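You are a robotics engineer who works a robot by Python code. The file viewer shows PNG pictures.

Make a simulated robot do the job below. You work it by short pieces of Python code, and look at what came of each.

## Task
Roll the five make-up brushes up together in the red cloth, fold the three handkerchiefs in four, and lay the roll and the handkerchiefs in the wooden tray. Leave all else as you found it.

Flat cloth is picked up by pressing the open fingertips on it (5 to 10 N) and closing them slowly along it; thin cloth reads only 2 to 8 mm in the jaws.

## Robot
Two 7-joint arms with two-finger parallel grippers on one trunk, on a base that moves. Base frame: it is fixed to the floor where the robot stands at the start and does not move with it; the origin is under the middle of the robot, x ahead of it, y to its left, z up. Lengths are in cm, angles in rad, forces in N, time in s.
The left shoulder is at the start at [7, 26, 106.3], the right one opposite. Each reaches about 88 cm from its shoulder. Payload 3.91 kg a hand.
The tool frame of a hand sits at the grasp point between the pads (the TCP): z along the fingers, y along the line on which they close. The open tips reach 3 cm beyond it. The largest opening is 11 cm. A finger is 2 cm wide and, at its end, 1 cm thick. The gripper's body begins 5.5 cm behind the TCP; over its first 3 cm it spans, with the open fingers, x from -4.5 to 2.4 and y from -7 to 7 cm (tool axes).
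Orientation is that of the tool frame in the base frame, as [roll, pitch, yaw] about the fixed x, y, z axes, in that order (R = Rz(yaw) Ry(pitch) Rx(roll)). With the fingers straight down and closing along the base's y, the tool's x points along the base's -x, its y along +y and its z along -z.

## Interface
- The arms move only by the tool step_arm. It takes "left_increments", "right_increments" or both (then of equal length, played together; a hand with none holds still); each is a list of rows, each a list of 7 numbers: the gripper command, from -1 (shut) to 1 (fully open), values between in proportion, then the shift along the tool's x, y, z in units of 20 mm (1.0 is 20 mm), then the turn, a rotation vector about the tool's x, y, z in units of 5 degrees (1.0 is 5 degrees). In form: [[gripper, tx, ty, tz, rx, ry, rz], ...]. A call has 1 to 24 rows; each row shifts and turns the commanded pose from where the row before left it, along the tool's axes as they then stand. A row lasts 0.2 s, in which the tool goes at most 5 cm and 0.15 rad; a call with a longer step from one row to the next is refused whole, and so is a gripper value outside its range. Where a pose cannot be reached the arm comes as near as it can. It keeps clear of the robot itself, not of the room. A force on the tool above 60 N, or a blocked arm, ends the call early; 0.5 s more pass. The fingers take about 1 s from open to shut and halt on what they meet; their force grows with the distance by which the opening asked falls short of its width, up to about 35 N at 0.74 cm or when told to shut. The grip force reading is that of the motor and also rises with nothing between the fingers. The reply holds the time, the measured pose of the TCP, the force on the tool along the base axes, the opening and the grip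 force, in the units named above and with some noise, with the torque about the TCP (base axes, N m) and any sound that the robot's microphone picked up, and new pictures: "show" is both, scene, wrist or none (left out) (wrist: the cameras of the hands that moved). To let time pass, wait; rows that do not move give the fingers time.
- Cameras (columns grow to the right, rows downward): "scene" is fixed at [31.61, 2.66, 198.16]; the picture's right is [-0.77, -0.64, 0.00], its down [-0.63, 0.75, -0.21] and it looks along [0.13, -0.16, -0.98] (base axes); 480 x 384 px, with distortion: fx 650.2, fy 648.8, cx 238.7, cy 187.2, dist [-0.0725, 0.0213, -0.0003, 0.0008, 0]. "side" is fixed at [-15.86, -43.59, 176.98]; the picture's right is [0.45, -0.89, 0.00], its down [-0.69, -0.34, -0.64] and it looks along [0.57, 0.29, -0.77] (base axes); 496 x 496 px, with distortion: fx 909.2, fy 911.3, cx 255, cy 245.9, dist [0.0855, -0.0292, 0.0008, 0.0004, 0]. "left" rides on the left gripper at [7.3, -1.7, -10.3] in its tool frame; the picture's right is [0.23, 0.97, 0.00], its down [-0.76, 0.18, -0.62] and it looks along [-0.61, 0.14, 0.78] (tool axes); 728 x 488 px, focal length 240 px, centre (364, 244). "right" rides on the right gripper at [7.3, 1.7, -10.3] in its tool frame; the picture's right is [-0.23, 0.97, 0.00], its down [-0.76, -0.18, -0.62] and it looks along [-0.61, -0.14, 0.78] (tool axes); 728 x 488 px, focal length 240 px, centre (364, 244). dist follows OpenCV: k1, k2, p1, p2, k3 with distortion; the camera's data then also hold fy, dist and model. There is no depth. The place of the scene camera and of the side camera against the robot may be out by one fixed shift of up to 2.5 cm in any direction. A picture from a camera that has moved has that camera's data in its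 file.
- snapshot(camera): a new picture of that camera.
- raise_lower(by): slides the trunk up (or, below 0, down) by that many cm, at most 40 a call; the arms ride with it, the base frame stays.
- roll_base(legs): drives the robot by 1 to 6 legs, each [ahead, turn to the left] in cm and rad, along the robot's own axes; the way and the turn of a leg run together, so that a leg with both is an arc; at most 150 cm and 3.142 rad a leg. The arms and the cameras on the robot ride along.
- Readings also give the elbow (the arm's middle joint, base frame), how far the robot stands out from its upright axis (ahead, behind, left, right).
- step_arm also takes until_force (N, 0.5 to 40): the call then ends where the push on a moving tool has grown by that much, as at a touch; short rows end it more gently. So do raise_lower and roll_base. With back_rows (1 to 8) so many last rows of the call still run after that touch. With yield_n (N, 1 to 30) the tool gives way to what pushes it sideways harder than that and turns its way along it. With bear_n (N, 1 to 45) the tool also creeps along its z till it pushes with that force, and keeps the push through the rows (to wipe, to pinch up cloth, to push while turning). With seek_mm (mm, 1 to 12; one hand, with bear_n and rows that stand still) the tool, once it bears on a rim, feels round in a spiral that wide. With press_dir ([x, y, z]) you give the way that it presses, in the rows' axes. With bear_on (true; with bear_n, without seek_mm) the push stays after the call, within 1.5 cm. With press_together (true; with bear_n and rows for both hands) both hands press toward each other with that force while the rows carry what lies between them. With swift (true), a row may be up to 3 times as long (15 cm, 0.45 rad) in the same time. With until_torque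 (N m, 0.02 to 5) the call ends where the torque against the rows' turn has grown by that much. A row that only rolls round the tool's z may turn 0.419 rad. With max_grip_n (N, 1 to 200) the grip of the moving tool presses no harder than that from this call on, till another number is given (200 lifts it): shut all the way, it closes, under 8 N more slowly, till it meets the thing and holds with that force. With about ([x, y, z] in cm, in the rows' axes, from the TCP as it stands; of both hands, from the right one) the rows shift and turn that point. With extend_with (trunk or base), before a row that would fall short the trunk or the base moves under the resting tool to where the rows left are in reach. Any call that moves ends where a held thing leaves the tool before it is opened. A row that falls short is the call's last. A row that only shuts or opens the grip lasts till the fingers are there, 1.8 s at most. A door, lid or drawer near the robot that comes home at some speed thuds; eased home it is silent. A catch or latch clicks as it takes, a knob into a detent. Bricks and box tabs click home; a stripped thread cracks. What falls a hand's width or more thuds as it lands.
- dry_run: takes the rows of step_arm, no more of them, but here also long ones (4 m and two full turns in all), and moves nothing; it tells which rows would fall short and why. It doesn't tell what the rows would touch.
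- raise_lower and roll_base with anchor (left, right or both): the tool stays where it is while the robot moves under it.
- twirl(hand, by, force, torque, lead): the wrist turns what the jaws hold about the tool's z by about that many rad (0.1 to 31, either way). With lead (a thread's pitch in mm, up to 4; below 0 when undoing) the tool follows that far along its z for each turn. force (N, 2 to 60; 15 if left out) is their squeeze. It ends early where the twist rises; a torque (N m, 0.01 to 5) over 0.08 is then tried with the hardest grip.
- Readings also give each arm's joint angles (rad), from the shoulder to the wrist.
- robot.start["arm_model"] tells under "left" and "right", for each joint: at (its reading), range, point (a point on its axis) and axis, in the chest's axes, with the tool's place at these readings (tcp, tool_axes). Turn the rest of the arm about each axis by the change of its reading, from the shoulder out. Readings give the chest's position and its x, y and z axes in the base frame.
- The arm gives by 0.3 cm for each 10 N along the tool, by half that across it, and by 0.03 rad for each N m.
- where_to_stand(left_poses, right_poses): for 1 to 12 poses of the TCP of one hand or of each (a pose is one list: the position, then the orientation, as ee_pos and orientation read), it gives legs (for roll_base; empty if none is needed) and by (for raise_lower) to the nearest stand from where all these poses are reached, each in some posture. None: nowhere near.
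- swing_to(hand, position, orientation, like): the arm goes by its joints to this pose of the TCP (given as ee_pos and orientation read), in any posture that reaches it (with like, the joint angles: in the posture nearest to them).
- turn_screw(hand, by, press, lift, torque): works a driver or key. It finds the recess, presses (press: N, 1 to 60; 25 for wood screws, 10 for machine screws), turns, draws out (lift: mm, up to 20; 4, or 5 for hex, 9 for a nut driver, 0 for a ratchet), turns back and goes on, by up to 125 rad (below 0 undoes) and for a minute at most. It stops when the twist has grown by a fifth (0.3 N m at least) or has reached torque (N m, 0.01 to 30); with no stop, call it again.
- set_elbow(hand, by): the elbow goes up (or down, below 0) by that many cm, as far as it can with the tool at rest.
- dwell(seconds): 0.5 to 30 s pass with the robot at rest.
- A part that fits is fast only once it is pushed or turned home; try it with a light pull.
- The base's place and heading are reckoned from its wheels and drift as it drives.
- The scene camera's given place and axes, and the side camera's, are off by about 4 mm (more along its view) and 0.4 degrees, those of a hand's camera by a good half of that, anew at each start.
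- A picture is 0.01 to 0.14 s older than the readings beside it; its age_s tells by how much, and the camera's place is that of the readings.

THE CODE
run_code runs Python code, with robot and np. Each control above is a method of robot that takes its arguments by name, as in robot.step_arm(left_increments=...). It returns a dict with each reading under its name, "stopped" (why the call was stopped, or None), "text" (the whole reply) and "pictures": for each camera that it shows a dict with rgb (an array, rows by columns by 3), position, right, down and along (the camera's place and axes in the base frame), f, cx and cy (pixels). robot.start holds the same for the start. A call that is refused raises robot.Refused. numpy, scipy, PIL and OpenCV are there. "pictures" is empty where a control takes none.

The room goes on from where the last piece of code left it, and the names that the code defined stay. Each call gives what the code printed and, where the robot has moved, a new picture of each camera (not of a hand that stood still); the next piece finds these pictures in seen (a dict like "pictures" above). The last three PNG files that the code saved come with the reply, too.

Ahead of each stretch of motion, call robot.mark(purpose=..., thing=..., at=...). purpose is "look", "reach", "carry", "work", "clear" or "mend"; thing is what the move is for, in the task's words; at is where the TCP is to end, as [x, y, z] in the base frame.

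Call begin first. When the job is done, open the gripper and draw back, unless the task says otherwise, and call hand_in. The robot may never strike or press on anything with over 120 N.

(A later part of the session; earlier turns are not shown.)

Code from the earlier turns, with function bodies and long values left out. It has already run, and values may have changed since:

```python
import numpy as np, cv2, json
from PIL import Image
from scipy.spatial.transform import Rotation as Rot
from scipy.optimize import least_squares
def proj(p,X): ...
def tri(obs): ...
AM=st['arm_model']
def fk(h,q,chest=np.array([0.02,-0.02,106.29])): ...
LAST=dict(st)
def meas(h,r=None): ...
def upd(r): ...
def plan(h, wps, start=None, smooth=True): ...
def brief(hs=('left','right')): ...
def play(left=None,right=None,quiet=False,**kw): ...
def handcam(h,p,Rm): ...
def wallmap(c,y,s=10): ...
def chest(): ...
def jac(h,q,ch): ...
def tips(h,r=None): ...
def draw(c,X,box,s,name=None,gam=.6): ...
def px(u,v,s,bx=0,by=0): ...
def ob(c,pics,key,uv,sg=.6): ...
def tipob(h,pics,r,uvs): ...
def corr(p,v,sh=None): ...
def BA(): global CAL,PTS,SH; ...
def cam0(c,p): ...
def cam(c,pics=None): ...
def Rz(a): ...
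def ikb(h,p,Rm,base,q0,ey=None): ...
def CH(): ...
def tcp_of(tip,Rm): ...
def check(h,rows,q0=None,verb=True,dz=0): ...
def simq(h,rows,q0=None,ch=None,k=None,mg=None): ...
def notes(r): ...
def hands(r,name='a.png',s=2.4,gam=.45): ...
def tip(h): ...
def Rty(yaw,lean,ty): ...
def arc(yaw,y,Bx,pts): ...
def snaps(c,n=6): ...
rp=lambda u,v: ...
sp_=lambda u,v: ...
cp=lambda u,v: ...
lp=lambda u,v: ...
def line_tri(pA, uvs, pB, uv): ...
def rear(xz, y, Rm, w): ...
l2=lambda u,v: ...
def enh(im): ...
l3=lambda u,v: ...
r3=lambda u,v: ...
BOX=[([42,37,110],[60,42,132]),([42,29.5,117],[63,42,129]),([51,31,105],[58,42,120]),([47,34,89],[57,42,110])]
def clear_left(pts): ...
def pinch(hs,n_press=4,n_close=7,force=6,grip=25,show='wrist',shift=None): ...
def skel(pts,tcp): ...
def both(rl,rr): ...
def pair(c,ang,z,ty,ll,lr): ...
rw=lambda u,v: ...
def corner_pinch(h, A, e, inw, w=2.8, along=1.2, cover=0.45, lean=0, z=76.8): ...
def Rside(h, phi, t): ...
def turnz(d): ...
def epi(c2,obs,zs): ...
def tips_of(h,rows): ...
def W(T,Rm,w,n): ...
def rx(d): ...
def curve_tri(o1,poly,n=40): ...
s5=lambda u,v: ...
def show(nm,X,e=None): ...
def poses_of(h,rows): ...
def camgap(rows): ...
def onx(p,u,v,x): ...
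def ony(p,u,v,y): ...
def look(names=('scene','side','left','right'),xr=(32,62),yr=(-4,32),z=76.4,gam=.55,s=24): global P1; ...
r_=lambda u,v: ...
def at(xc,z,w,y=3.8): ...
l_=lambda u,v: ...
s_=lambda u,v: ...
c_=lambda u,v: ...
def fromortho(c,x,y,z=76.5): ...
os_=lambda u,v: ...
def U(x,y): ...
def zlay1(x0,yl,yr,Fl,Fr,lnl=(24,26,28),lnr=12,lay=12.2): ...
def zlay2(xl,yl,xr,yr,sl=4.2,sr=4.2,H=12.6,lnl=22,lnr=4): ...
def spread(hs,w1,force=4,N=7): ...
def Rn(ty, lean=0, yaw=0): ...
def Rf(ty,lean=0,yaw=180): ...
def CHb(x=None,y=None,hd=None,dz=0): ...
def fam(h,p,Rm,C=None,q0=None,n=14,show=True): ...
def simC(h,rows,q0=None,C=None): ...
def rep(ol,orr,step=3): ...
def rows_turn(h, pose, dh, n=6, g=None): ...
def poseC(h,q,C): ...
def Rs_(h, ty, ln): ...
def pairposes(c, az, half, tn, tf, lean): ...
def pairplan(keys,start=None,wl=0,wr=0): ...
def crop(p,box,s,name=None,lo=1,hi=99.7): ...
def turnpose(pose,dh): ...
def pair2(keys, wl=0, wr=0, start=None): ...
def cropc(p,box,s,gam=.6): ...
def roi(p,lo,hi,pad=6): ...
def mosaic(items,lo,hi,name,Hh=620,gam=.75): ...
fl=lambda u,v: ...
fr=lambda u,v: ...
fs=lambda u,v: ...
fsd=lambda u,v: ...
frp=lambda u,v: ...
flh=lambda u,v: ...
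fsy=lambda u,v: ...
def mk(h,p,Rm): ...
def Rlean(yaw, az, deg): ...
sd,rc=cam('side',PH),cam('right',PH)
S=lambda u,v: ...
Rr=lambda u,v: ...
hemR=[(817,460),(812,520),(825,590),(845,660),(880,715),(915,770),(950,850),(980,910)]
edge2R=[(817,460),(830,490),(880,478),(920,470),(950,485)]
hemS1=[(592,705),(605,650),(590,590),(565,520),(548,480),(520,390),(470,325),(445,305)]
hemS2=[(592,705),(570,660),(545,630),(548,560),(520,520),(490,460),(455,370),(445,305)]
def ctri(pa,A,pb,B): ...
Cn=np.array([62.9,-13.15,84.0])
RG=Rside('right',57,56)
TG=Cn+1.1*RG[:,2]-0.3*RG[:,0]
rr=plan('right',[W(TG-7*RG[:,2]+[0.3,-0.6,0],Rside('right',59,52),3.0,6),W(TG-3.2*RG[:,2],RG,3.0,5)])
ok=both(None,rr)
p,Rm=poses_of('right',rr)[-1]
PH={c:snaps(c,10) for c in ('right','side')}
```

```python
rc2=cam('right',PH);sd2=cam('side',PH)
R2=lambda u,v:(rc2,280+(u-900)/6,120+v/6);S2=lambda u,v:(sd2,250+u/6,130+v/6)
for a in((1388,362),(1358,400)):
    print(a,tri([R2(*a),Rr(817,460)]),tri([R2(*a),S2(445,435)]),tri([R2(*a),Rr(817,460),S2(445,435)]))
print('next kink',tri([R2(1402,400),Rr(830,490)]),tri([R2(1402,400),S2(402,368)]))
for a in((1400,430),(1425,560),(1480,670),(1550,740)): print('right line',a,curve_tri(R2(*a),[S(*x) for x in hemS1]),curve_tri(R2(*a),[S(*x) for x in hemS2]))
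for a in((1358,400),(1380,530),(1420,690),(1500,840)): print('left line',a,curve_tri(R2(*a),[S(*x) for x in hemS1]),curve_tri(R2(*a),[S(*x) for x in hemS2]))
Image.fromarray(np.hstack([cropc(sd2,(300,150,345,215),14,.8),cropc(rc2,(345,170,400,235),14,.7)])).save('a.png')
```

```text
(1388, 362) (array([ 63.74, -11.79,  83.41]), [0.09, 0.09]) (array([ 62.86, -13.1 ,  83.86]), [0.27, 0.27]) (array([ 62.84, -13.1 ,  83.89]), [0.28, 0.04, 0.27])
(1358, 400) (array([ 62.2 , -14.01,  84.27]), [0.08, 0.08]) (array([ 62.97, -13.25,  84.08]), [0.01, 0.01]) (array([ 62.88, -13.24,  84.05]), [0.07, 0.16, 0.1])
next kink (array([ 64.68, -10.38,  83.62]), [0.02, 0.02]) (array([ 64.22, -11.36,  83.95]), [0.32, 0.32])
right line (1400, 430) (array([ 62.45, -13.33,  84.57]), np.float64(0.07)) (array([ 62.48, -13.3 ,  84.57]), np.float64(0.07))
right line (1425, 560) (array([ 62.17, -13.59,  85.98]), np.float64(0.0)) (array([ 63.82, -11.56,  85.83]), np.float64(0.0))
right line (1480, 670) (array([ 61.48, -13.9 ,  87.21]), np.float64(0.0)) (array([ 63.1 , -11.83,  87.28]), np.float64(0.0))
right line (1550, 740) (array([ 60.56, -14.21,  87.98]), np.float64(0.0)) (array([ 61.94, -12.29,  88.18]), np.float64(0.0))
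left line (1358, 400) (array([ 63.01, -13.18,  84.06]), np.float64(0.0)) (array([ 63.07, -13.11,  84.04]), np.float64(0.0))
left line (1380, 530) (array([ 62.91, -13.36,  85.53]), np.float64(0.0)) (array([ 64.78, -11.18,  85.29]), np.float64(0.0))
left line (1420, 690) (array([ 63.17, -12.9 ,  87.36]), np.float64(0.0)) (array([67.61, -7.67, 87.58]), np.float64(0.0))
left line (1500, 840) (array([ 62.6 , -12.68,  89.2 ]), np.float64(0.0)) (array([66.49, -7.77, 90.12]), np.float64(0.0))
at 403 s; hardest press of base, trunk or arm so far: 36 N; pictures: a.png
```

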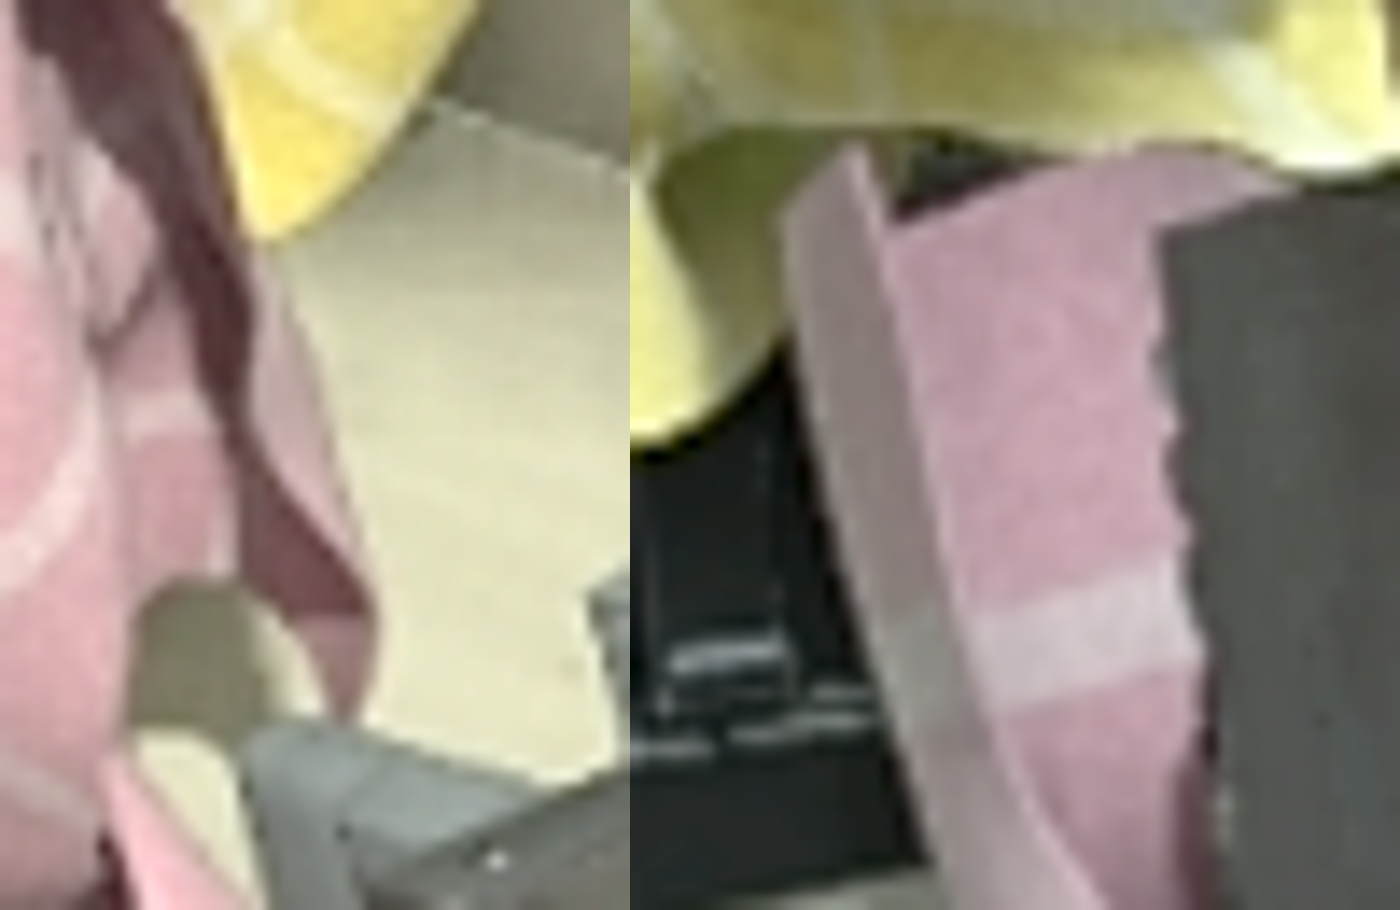

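```python
p,Rm=meas('right');print(np.round(proj(sd2,np.array([p+Rm@np.array([a,b,3]) for b in(1.5,2.5,-1.5,-2.5) for a in(-1,1)]))*6-[1500,780]).tolist())
Cn=np.array([62.75,-13.05,83.85]);TG=Cn+1.35*RG[:,2]-0.2*RG[:,0]+0.15*np.array([0.84,-0.54,0])
rr=plan('right',[W(TG,RG,2.4,5)])
if both(None,rr): play(None,rr)
PH={c:snaps(c,8) for c in ('right','side')}
Image.fromarray(np.hstack([cropc(cam('side',PH),(280,150,380,250),9,.8),cropc(cam('right',PH),(290,150,440,300),6,.7)])).save('a.png')
p,Rm=meas('right');print(np.round(proj(cam('right',PH),np.array([p+Rm@np.array([a,0,c]) for c in(3,2,1) for a in(-1,1)]))*6-[290*6-900,900]).tolist())
```

```text
[[411.0, 423.0], [434.0, 504.0], [373.0, 440.0], [397.0, 521.0], [521.0, 373.0], [544.0, 454.0], [558.0, 356.0], [580.0, 437.0]]
right: end elbow [ 41.18 -53.94 104.31] q [ 1.75  0.45 -1.82  1.79 -0.43 -0.16  1.83] err 0.00 elbow ymax/xmax -53.9/41.2
arm-arm min 27.6 end 27.9
dry: every row is in reach
right pos [ 62.21 -14.21  84.98] F [ 0.1 -0.3  0.5] w 2.41 gf 0.1 elb [ 41.2 -53.9 104.2] q [ 1.75  0.45 -1.81  1.79 -0.44 -0.17  1.83]
[[1338.0, 414.0], [1289.0, 244.0], [1337.0, 469.0], [1285.0, 294.0], [1336.0, 530.0], [1281.0, 350.0]]
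at 405 s; hardest press of base, trunk or arm so far: 36 N; pictures: scene, right, side, a.png
```

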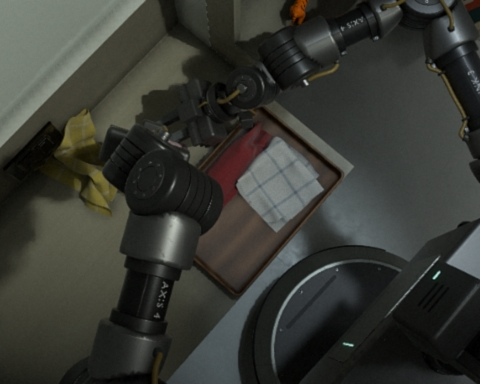

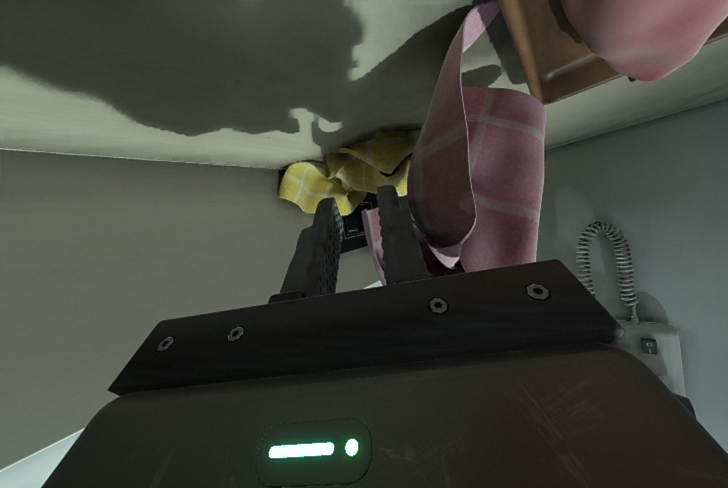

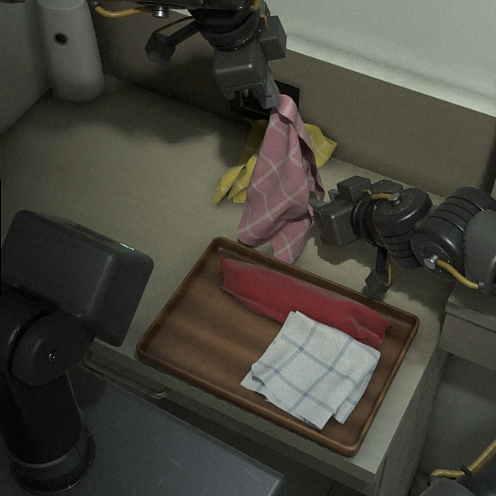

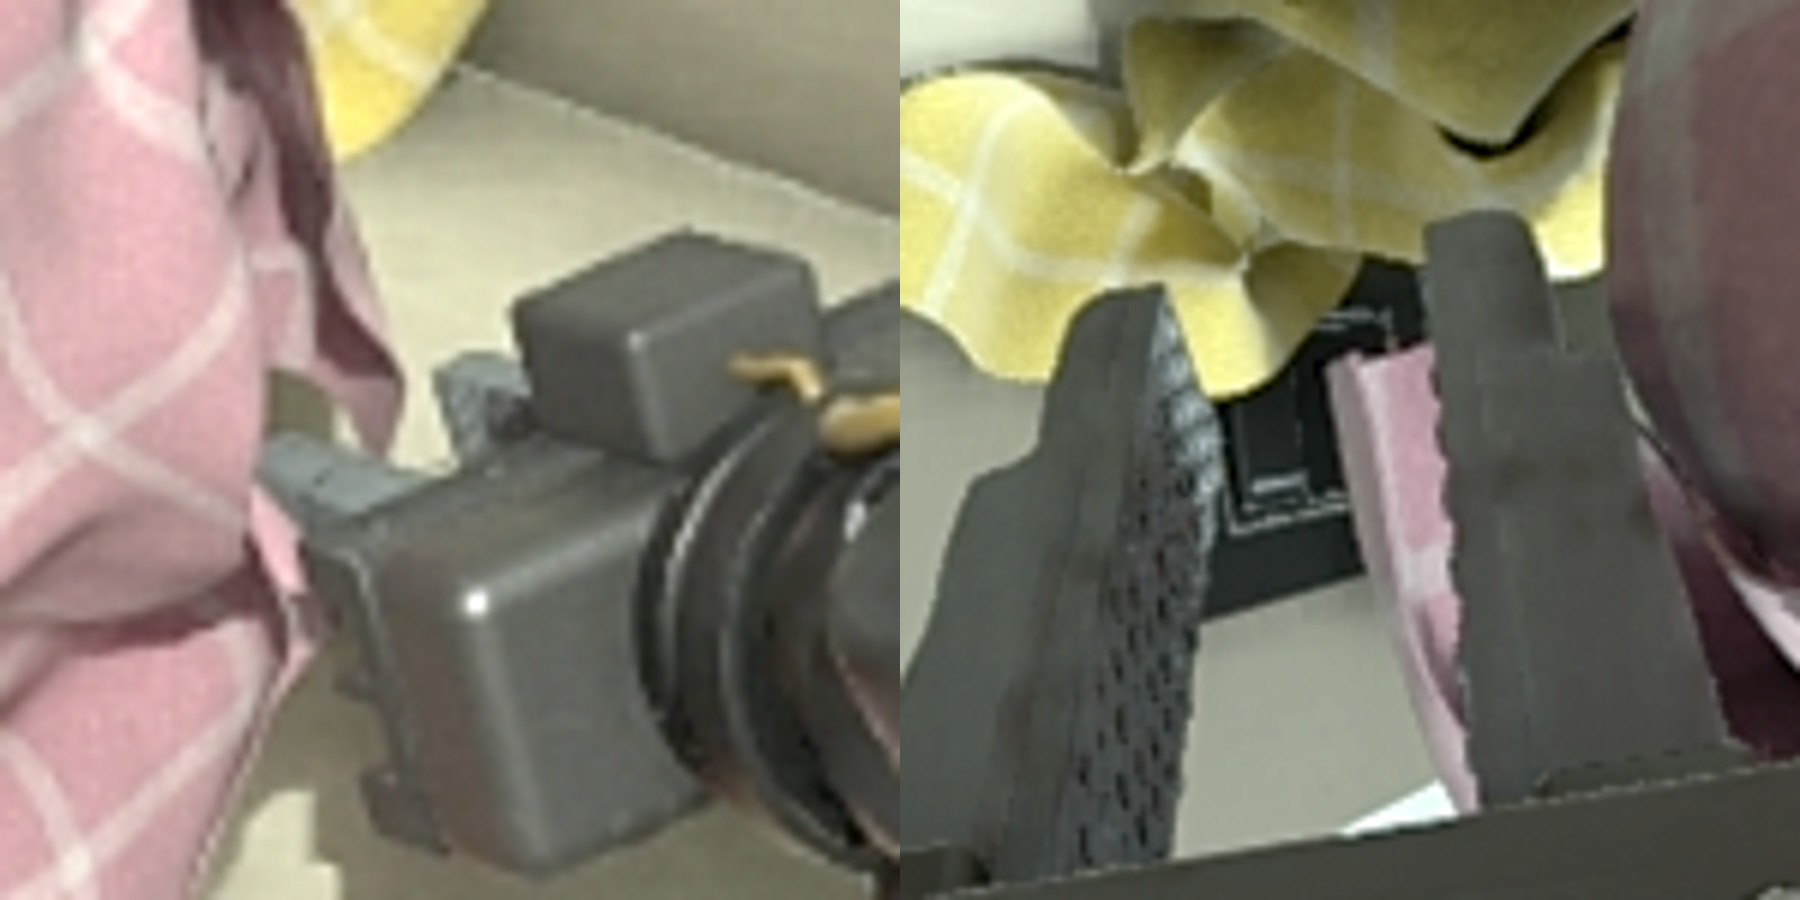

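```python
rc3=cam('right',PH);sd3=cam('side',PH)
R3=lambda u,v:(rc3,290+(u-900)/6,150+v/6);S3=lambda u,v:(sd3,280+u/9,150+v/9)
p,Rm=meas('right')
for lab,o in(('RR',[R3(1327,365),R2(1358,400)]),('RS',[R3(1327,365),S3(385,455)]),('all',[R3(1327,365),R2(1358,400),S3(385,455),Rr(812,490)]),('2nd',[R3(1362,352),R2(1388,362),Rr(817,460)])):
    X=tri(o);print(lab,X,'tool',np.round(Rm.T@(X[0]-p),2))
```

```text
RR (array([ 65.22, -10.37,  83.46]), [0.15, 0.15]) tool [-1.47 -0.41  4.88]
RS (array([ 63.24, -12.74,  83.78]), [0.23, 0.23]) tool [-0.01 -0.05  2.16]
all (array([ 63.28, -12.76,  84.01]), [0.41, 0.08, 0.15, 0.39]) tool [-0.2  -0.1   2.03]
2nd (array([ 63.38, -12.05,  83.54]), [0.24, 0.04, 0.21]) tool [-0.18  0.21  2.83]
at 405 s; hardest press of base, trunk or arm so far: 36 N; pictures: none, as the robot has not moved
```

```python
w=LAST['right_width']/2
pts=np.array([p+Rm@np.array([a,b,3]) for b in(w,w+1,-w,-w-1) for a in(-1,1)])
uv=(proj(sd3,pts)-[280,150])*14
im=cropc(sd3,(280,150,380,230),14,.8).copy()
for u,v in uv: cv2.circle(im,(int(u+7),int(v+7)),5,(255,0,0),-1)
Image.fromarray(im).save('a.png');print(np.round(uv+7).tolist())
```

```text
[[413.0, 672.0], [467.0, 857.0], [328.0, 710.0], [382.0, 895.0], [618.0, 582.0], [670.0, 766.0], [702.0, 545.0], [753.0, 729.0]]
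at 405 s; hardest press of base, trunk or arm so far: 36 N; pictures: a.png
```

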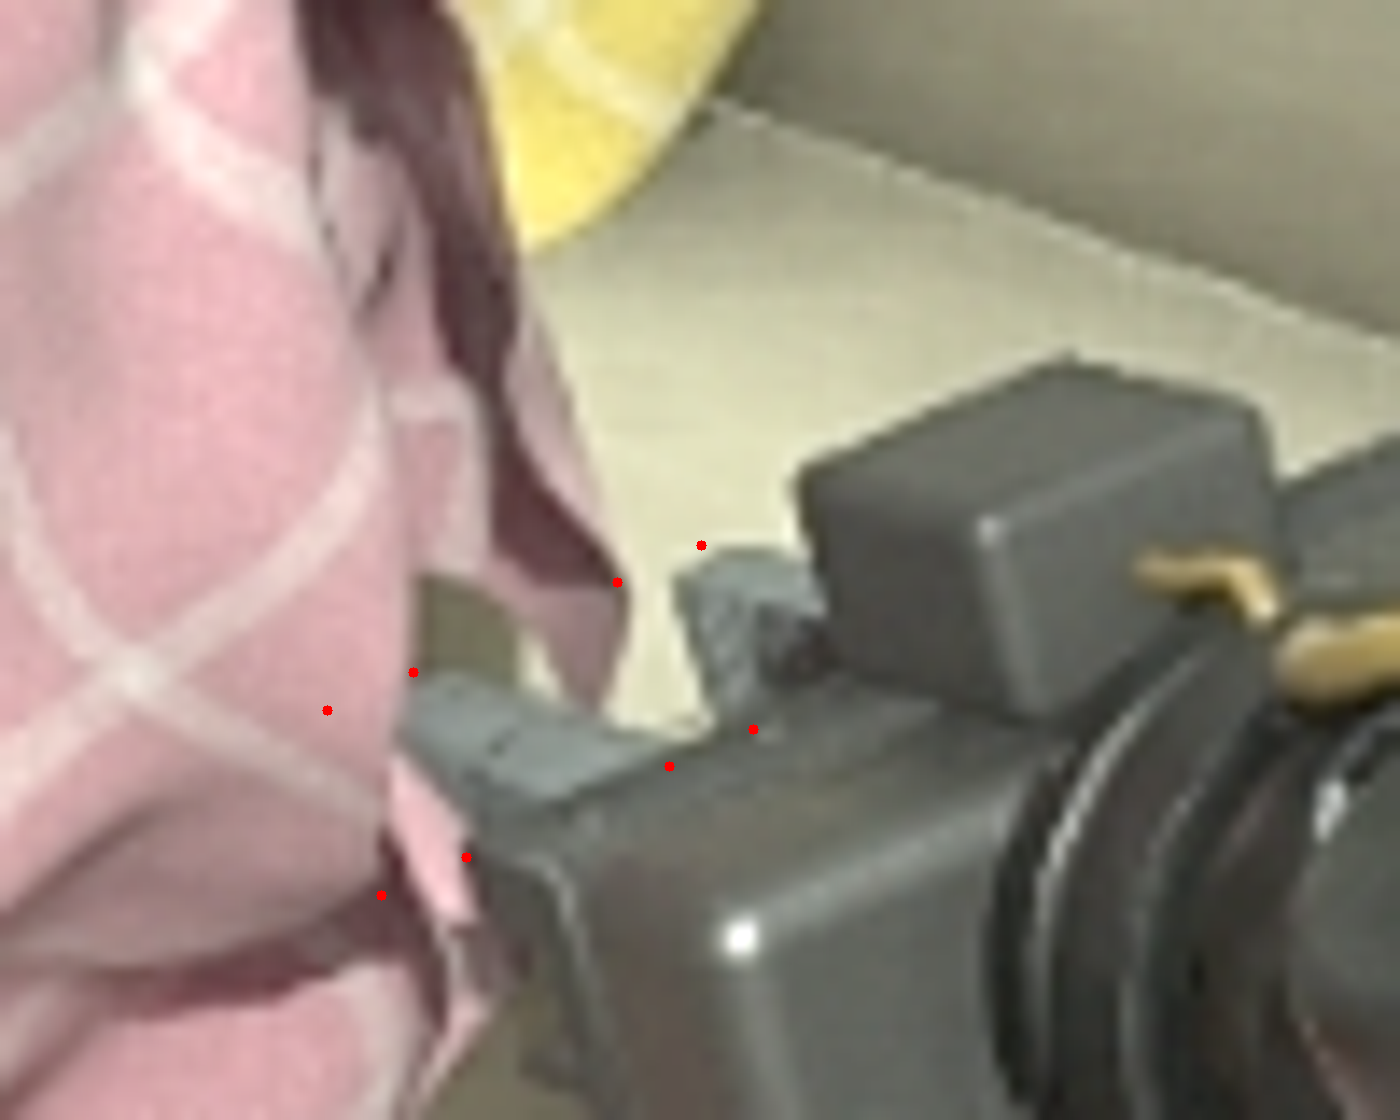

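```python
So=(sd3,280+(592-7)/14-4.1,150+(718-7)/14)
for lab,o in(('left pt',[R3(1327,365),So]),('right pt',[R3(1362,352),So]),('left 3',[R3(1327,365),R2(1358,400),So]),('right 3',[R3(1362,352),R2(1388,362),Rr(817,460),So])):
    X=tri(o);print(lab,X,'tool',np.round(Rm.T@(X[0]-p),2))
```

```text
left pt (array([ 63.34, -12.2 ,  83.62]), [0.07, 0.07]) tool [-0.16  0.16  2.67]
right pt (array([ 63.13, -12.14,  83.65]), [0.11, 0.11]) tool [-0.15  0.37  2.6 ]
left 3 (array([ 63.45, -12.28,  83.72]), [0.09, 0.31, 0.22]) tool [-0.24  0.02  2.61]
right 3 (array([ 63.31, -12.15,  83.57]), [0.24, 0.04, 0.21, 0.01]) tool [-0.14  0.21  2.72]
at 405 s; hardest press of base, trunk or arm so far: 36 N; pictures: none, as the robot has not moved
```

```python
T=tip('right')+0.9*Rm[:,2]+0.15*Rm[:,1]
rr=plan('right',[W(T,Rm,2.0,2),W(T,Rm,0,5),W(T,Rm,0,2)])
play(None,rr,max_grip_n=30)
if LAST['right_finger_force']<8: play(None,[[-1,0,0,0,0,0,0] for _ in range(2)],max_grip_n=30)
PH={c:snaps(c,8) for c in ('right','side')}
Image.fromarray(np.hstack([cropc(cam('side',PH),(280,150,380,250),9,.8),cropc(cam('right',PH),(290,150,440,300),6,.7)])).save('a.png')
```

```text
right pos [ 62.5  -13.44  84.42] F [ 0.4 -0.5  0.6] w 0.17 gf 34.9 elb [ 41.6 -53.2 103.9] q [ 1.74  0.43 -1.81  1.77 -0.43 -0.17  1.83]
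at 407 s; hardest press of base, trunk or arm so far: 36 N; pictures: scene, right, side, a.png
```

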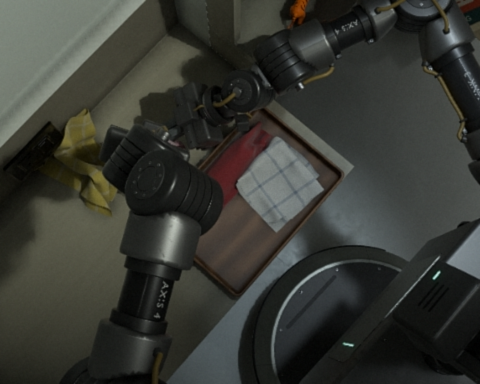

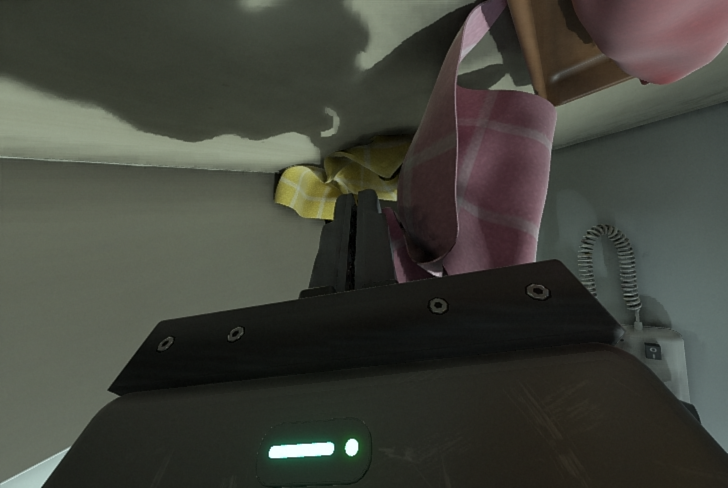

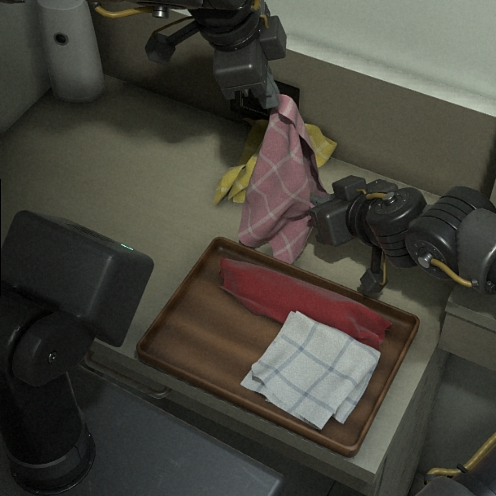

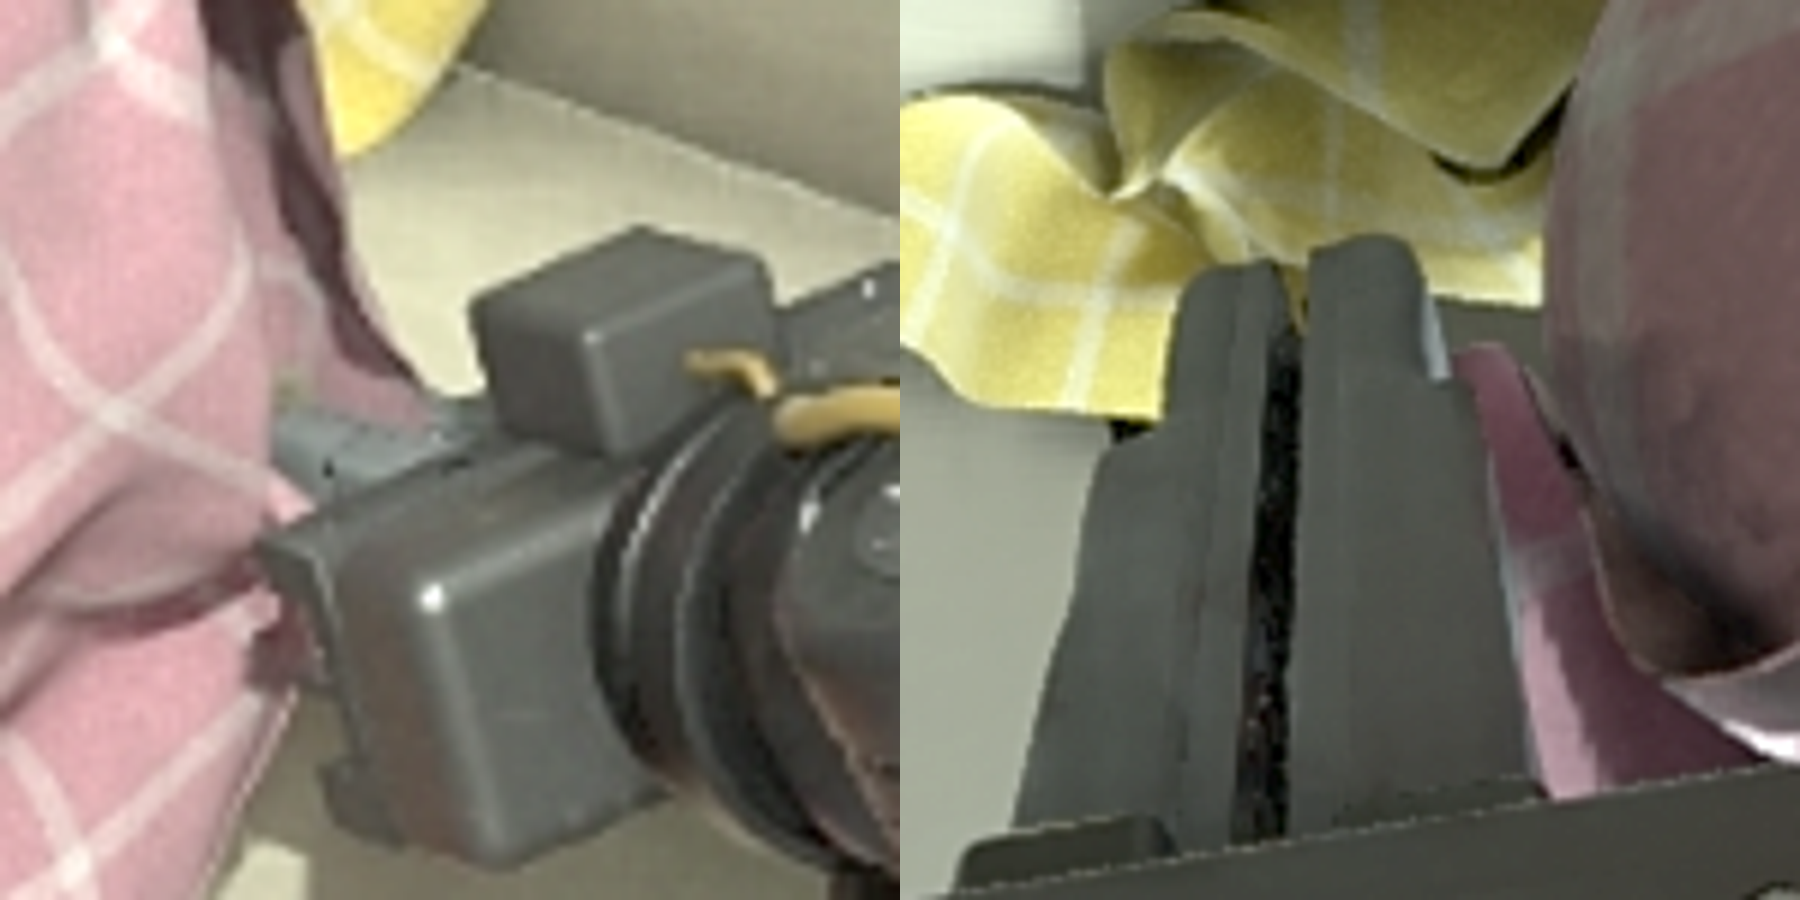

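```python
def fam2(h,p,Rm,C,q0):
    c,A=C;pl=A.T@(p-c);Rl=A.T@Rm;rg=np.array(AM[h]['range']);out=[];q0=np.array(q0)
    for q3 in (-1.5,-1.8,-2.1,-2.3,-2.5):
        def res(x):
            a,B,_=fk(h,np.r_[x[:2],q3,x[2:]],np.zeros(3));return np.r_[(a-pl)/10,Rot.from_matrix(Rl@B.T).as_rotvec()]
        idx=[0,1,3,4,5,6];s=least_squares(res,np.clip(q0[idx],rg[idx,0]+.01,rg[idx,1]-.01),bounds=(rg[idx,0],rg[idx,1]),max_nfev=60)
        if s.cost<1e-6:
            q=np.r_[s.x[:2],q3,s.x[2:]];pts=fk(h,q,np.zeros(3))[2]@A.T+c;out.append('q3 %.1f elb %s gaps %s q5 %.2f'%(q3,np.round(pts[3]),np.round(clear_left(pts),1),q[4]))
    return out
for hd in(0.45,0.56):
    for T,ln in(((40.5,26.5,101.5),22),((53.5,26.5,85),22),((43,26.5,76.7),15),((42,26.5,76.3),0)):
        Rm=Rty(-90,ln,0);print(hd,T,ln);[print('    ',x) for x in fam2('left',tcp_of(T,Rm),Rm,CHb(hd=hd),[2.2,.2,-2.1,1.8,-1.1,.3,1.2])]
```

```text
0.45 (40.5, 26.5, 101.5) 22
     q3 -2.3 elb [ 16.  22. 131.] gaps [13.3  4.3] q5 -1.33
     q3 -2.5 elb [ 14.  18. 132.] gaps [15.9  4.3] q5 -1.04
0.45 (53.5, 26.5, 85) 22
     q3 -2.3 elb [ 30.  21. 116.] gaps [14.   6.7] q5 -1.38
     q3 -2.5 elb [ 29.  19. 118.] gaps [15.9  6.7] q5 -1.13
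0.45 (43, 26.5, 76.7) 15
     q3 -2.1 elb [ 26.  33. 114.] gaps [2.1 7. ] q5 -1.30
     q3 -2.3 elb [ 26.  30. 118.] gaps [5.  7.1] q5 -1.07
     q3 -2.5 elb [ 25.  26. 121.] gaps [8.8 7.4] q5 -0.82
0.45 (42, 26.5, 76.3) 0
     q3 -1.8 elb [ 23.  40. 109.] gaps [-5.4  3.5] q5 -1.42
     q3 -2.1 elb [ 22.  38. 114.] gaps [-3.3  3.5] q5 -1.13
     q3 -2.3 elb [ 22.  36. 117.] gaps [-0.9  3.5] q5 -0.92
     q3 -2.5 elb [ 22.  33. 120.] gaps [2.2 3.5] q5 -0.68
0.56 (40.5, 26.5, 101.5) 22
     q3 -2.3 elb [ 15.  19. 130.] gaps [15.8  4.3] q5 -1.29
     q3 -2.5 elb [ 14.  16. 131.] gaps [15.9  4.3] q5 -0.96
0.56 (53.5, 26.5, 85) 22
     q3 -2.5 elb [ 28.  16. 115.] gaps [15.9  6.7] q5 -1.21
0.56 (43, 26.5, 76.7) 15
     q3 -2.1 elb [ 24.  31. 114.] gaps [4.3 7.4] q5 -1.27
     q3 -2.3 elb [ 24.  28. 117.] gaps [7.2 7.4] q5 -1.03
     q3 -2.5 elb [ 24.  24. 120.] gaps [11.   7.4] q5 -0.77
0.56 (42, 26.5, 76.3) 0
     q3 -1.8 elb [ 21.  38. 109.] gaps [-3.2  3.5] q5 -1.41
     q3 -2.1 elb [ 21.  36. 114.] gaps [-0.9  3.5] q5 -1.10
     q3 -2.3 elb [ 21.  33. 117.] gaps [1.6 3.5] q5 -0.87
     q3 -2.5 elb [ 21.  30. 120.] gaps [4.8 3.5] q5 -0.61
at 407 s; hardest press of base, trunk or arm so far: 36 N; pictures: none, as the robot has not moved
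```

```python
HDW=0.56;dh=HDW-LAST['robot x, y, heading'][2]
Lf=turnpose((np.array([40.0,26.6,103.5]),Rty(-90,24,-9)),-dh);Rf_=turnpose((np.array([40.0,2.3,106.3]),Rty(90,2,-4)),-dh);print(Lf[0],Rf_[0])
T0=tip('left');R0=meas('left')[1]
rl=plan('left',[W(T0+[0,0,1],R0,0,7),W((57.5,-6.3,106.5),Rlean(-85,165,22),0,7),W((56.8,-4.5,106),Rlean(-105,190,23),0,6),W(Lf[0],Lf[1],0,6)])
rr=plan('right',[W((62.5,-19.5,90),Rside('right',66,42),0,7),W((57.5,-27,100.5),Rside('right',72,22),0,7),W((50,-26.8,106.5),Rside('right',64,10),0,6),W(Rf_[0],Rf_[1],0,6)])
ok=both(rl,rr);ol,orr=simC('left',rl),simC('right',rr);rep(ol,orr,4)
def vtx(h,rows,d): return np.array([p+(3-d)*Rm[:,2] for p,Rm in poses_of(h,rows)])
print(np.round(np.linalg.norm(vtx('left',rl,2.0)-vtx('right',rr,1.2),axis=1),1))
CW=CHb(hd=HDW);pts=fk('left',ol[-1][0],np.zeros(3))[2]@CW[1].T+CW[0];print('after turn: left elbow',pts[3],clear_left(pts),'right elbow',(fk('right',orr[-1][0],np.zeros(3))[2]@CW[1].T+CW[0])[3])
p,Rm=poseC('left',ol[-1][0],CW);print('left cam',p+Rm@np.array([7.3,-1.7,-10.3]));print(BOX)
```

```text
[ 55.19  -2.75 103.5 ] [ 41.11 -22.56 106.3 ]
left: end elbow [ 28.69   9.36 131.64] q [ 2.67 -0.02 -2.21  1.62 -1.23  0.71  0.84] err 0.00 elbow ymax/xmax 18.8/34.4 gaps wall/dryer [16.08  6.82]
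right: end elbow [ 23.47 -43.27 132.68] q [ 2.71  0.19 -1.89  1.77 -1.27  1.    2.12] err 0.00 elbow ymax/xmax -43.3/41.6
arm-arm min 12.2 end 12.2
dry: every row is in reach
0 [ 2.48  0.25 -1.91  1.57 -1.19  0.59  1.86] [ 34.  19. 128.] 0.0 | [ 1.76  0.42 -1.82  1.76 -0.47 -0.12  1.83] [ 42. -53. 105.] 0.0 27.4
4 [ 2.49  0.24 -1.92  1.55 -1.2   0.6   1.85] [ 34.  19. 128.] 0.0 | [ 1.92  0.48 -1.83  1.71 -0.62  0.16  1.81] [ 39. -55. 110.] 0.0 27.0
8 [ 2.52  0.21 -1.95  1.53 -1.2   0.63  1.75] [ 33.  18. 129.] 0.0 | [ 2.1   0.49 -1.87  1.62 -0.8   0.46  1.73] [ 37. -55. 116.] 0.0 26.6
12 [ 2.56  0.18 -2.    1.52 -1.2   0.65  1.57] [ 32.  17. 130.] 0.0 | [ 2.32  0.42 -1.97  1.52 -1.02  0.74  1.59] [ 33. -53. 122.] 0.0 26.4
16 [ 2.61  0.12 -2.07  1.53 -1.2   0.67  1.33] [ 31.  14. 131.] 0.0 | [ 2.49  0.32 -2.02  1.48 -1.19  0.9   1.59] [ 30. -49. 127.] 0.0 24.3
20 [ 2.65  0.06 -2.15  1.56 -1.21  0.69  1.1 ] [ 29.  12. 132.] 0.0 | [ 2.62  0.27 -2.01  1.59 -1.26  0.97  1.75] [ 26. -47. 130.] 0.0 20.5
24 [ 2.67 -0.   -2.2   1.62 -1.23  0.7   0.9 ] [ 29.  10. 132.] 0.0 | [ 2.7   0.21 -1.89  1.77 -1.26  0.99  2.09] [ 24. -44. 132.] 0.0 13.7
25 [ 2.67 -0.02 -2.21  1.62 -1.23  0.71  0.84] [ 29.   9. 132.] 0.0 | [ 2.71  0.19 -1.89  1.77 -1.27  1.    2.12] [ 23. -43. 133.] 0.0 12.2
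[24.  23.7 23.2 22.7 22.3 22.  21.7 21.6 21.6 21.8 22.  22.3 22.4 22.4 22.2 22.1 22.2 22.5 22.8 23.2 23.4 23.4 23.4 23.5 23.5 23.6]
after turn: left elbow [ 11.38  20.96 131.65] (np.float64(13.944363242977008), np.float64(5.671976963680532)) right elbow [ 37.66 -24.94 132.69]
left cam [ 35.91  27.74 118.19]
[([42, 37, 110], [60, 42, 132]), ([42, 29.5, 117], [63, 42, 129]), ([51, 31, 105], [58, 42, 120]), ([47, 34, 89], [57, 42, 110])]
at 407 s; hardest press of base, trunk or arm so far: 36 N; pictures: scene, side
```

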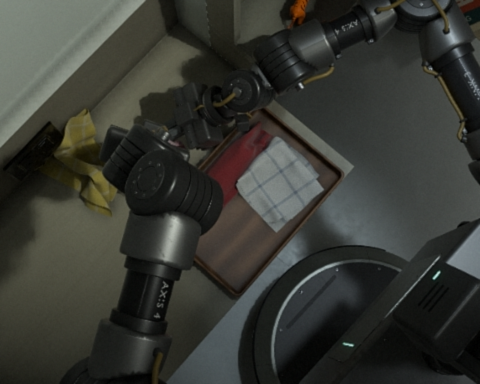

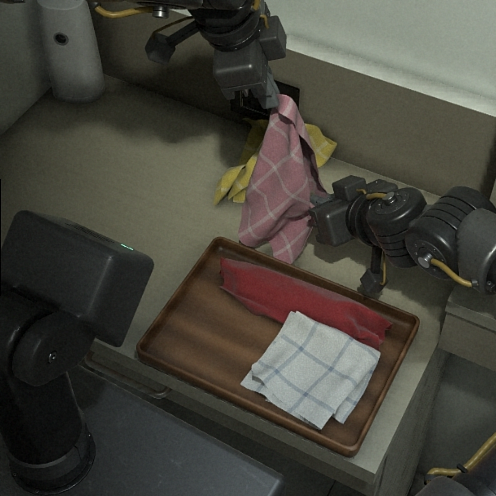

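```python
robot.mark(purpose='carry',thing='pink handkerchief (opened out, to the free part of the table)',at=[39.6,25.6,106.3])
Lf=turnpose((np.array([40.0,26.8,103.5]),Rty(-90,19,-9)),-dh);Rf_=turnpose((np.array([40.0,2.3,106.3]),Rty(90,5,-4)),-dh)
rl=plan('left',[W(T0+[0,0,1],R0,0,6),W((57.5,-6.3,106.5),Rlean(-85,165,21),0,6),W((56.8,-4.5,106),Rlean(-105,187,21),0,6),W(Lf[0],Lf[1],0,6)])
rr=plan('right',[W((62.5,-19.5,90),Rside('right',66,42),0,6),W((57.5,-27,100.5),Rside('right',72,22),0,6),W((50,-26.8,106.5),Rside('right',64,11),0,6),W(Rf_[0],Rf_[1],0,6)])
if both(rl,rr): play(rl,rr,max_grip_n=30)
PH={c:snaps(c,8) for c in ('left','right','side','scene')}
Image.fromarray(cropc(cam('side',PH),(180,60,440,380),4,.8)).save('a.png')
```

```text
left: end elbow [ 29.41  11.27 131.43] q [ 2.66  0.03 -2.2   1.6  -1.21  0.74  0.81] err 0.00 elbow ymax/xmax 18.8/34.4 gaps wall/dryer [16.08  6.83]
right: end elbow [ 23.77 -45.11 132.2 ] q [ 2.69  0.24 -1.84  1.81 -1.25  0.95  2.17] err 0.00 elbow ymax/xmax -45.1/41.5
arm-arm min 15.3 end 15.3
dry: every row is in reach
left pos [ 54.26  -3.23 106.31] F [-1.6 -3.5  1.3] w 0.2 gf 33.5 elb [ 29.3  11.3 131.5] q [ 2.66  0.03 -2.2   1.6  -1.21  0.74  0.82]
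right pos [ 40.75 -22.73 109.2 ] F [ 2.3  3.2 -1.6] w 0.17 gf 35.5 elb [ 24.1 -45.5 132. ] q [ 2.68  0.25 -1.82  1.82 -1.27  0.94  2.17]
at 414 s; hardest press of base, trunk or arm so far: 36 N; pictures: scene, right, left, side, a.png
```

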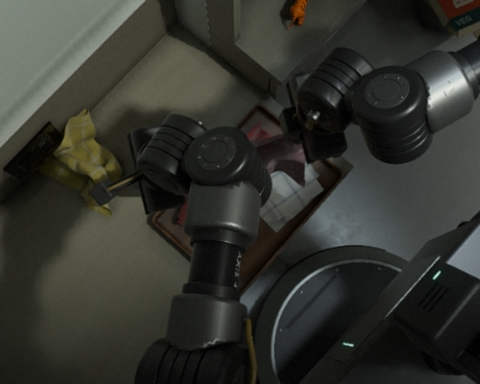

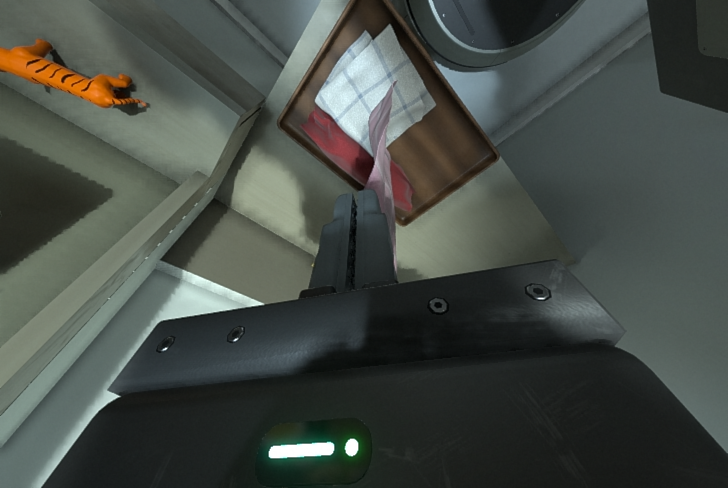

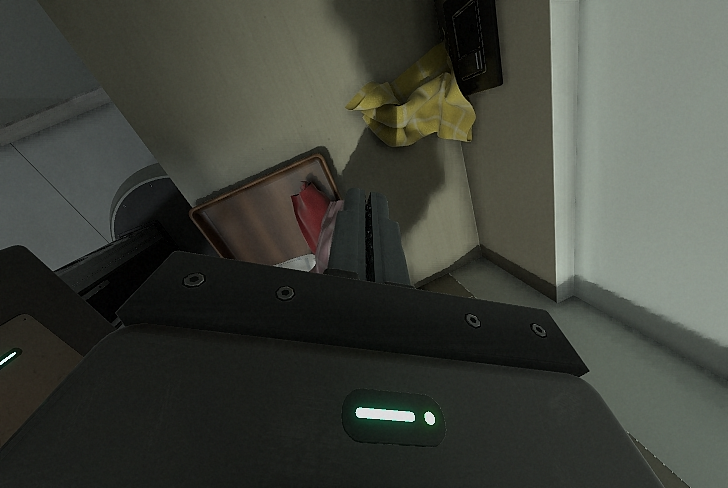

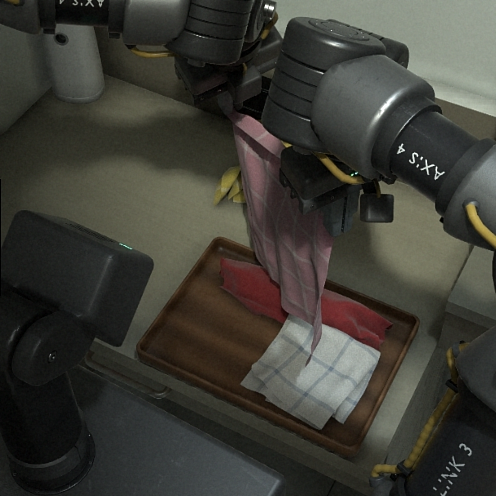

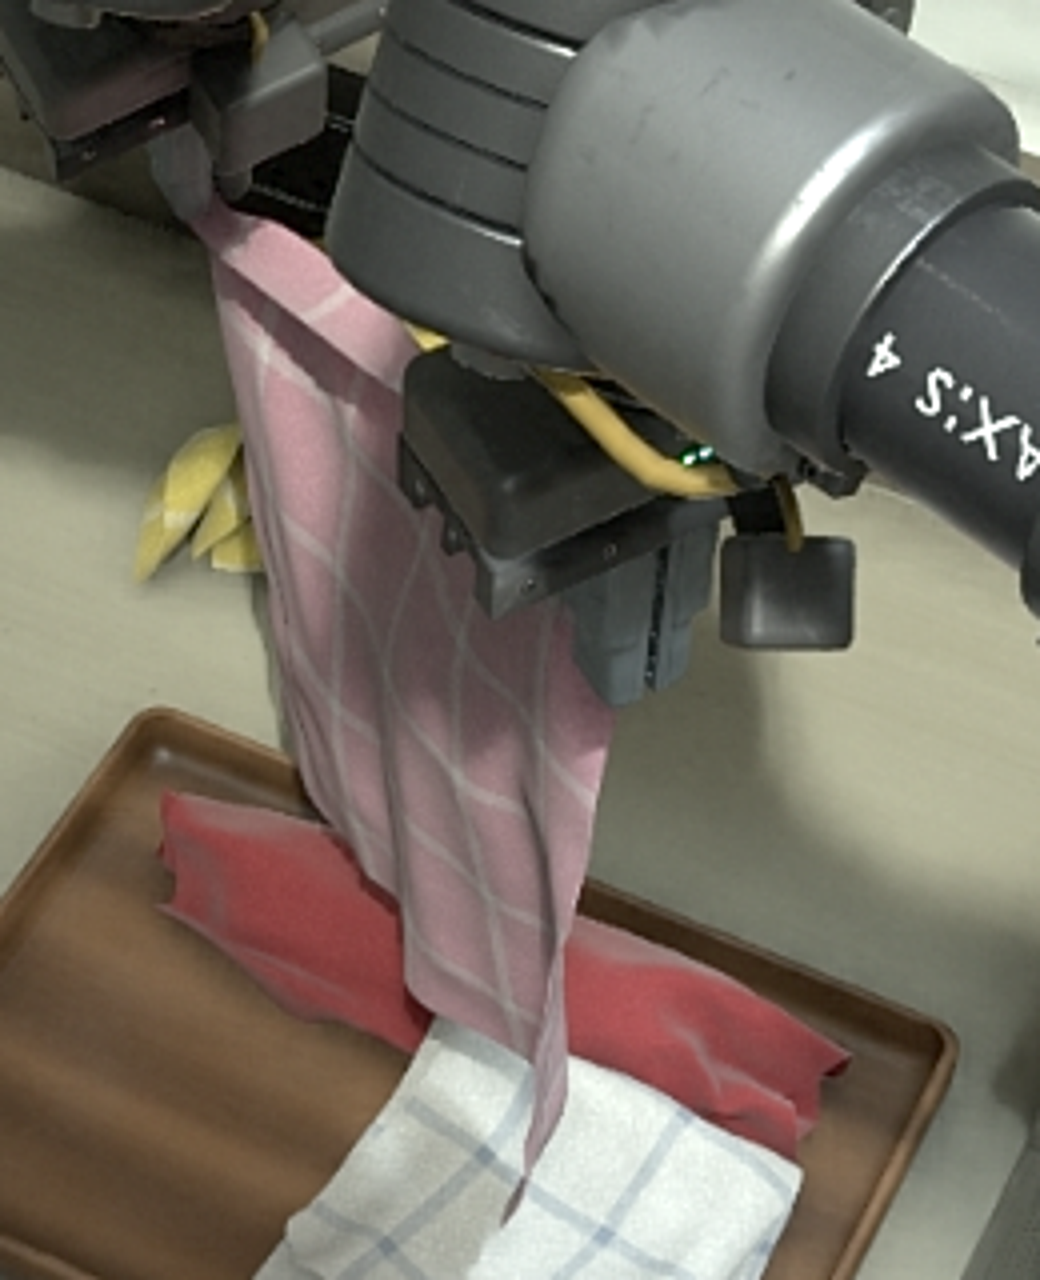

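```python
d=tip('right')-tip('left');d/=np.linalg.norm(d)
rl=plan('left',[W(tip('left')+0.7*d,meas('left')[1],0,2)]);rr=plan('right',[W(tip('right')-0.2*d,meas('right')[1],0,2)])
play(rl,rr,max_grip_n=30)
r=upd(robot.roll_base(legs=[[0,float(dh)]]));print(r['stopped'],r['robot x, y, heading']);brief(['left','right'])
PH={c:snaps(c,10) for c in ('left','right','side','scene')}
print(tip('left'),tip('right'))
Image.fromarray(np.hstack([cropc(cam('left',PH),(250,0,480,300),4,.7),cropc(cam('right',PH),(250,0,480,300),4,.7)])).save('a.png')
Image.fromarray(cropc(cam('side',PH),(0,60,220,380),4,.7)).save('b.png')
```

```text
left pos [ 53.98  -3.69 106.37] F [ 0.6  0.  -0.1] w 0.2 gf 32.5 elb [ 29.2  10.8 131.6] q [ 2.66  0.02 -2.2   1.6  -1.21  0.74  0.83]
right pos [ 40.84 -22.61 109.22] F [ 0.1  0.1 -0.3] w 0.17 gf 35.4 elb [ 24.2 -45.4 132. ] q [ 2.68  0.24 -1.82  1.81 -1.27  0.94  2.17]
None [1.4, -11.8, 0.551]
left pos [ 40.    24.77 106.41] F [ 0.6 -0.1  0.1] w 0.2 gf 32.0 elb [ 11.3  22.5 131.6] q [ 2.66  0.02 -2.2   1.6  -1.21  0.75  0.83]
right pos [ 40.1    1.73 109.24] F [ 0.   0.2 -0.3] w 0.17 gf 34.6 elb [ 39.5 -26.5 131.9] q [ 2.68  0.25 -1.82  1.81 -1.27  0.94  2.17]
[ 40.45  25.74 103.61] [ 40.3    2.01 106.26]
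at 420 s; hardest press of base, trunk or arm so far: 36 N; pictures: scene, right, left, side, a.png, b.png
```

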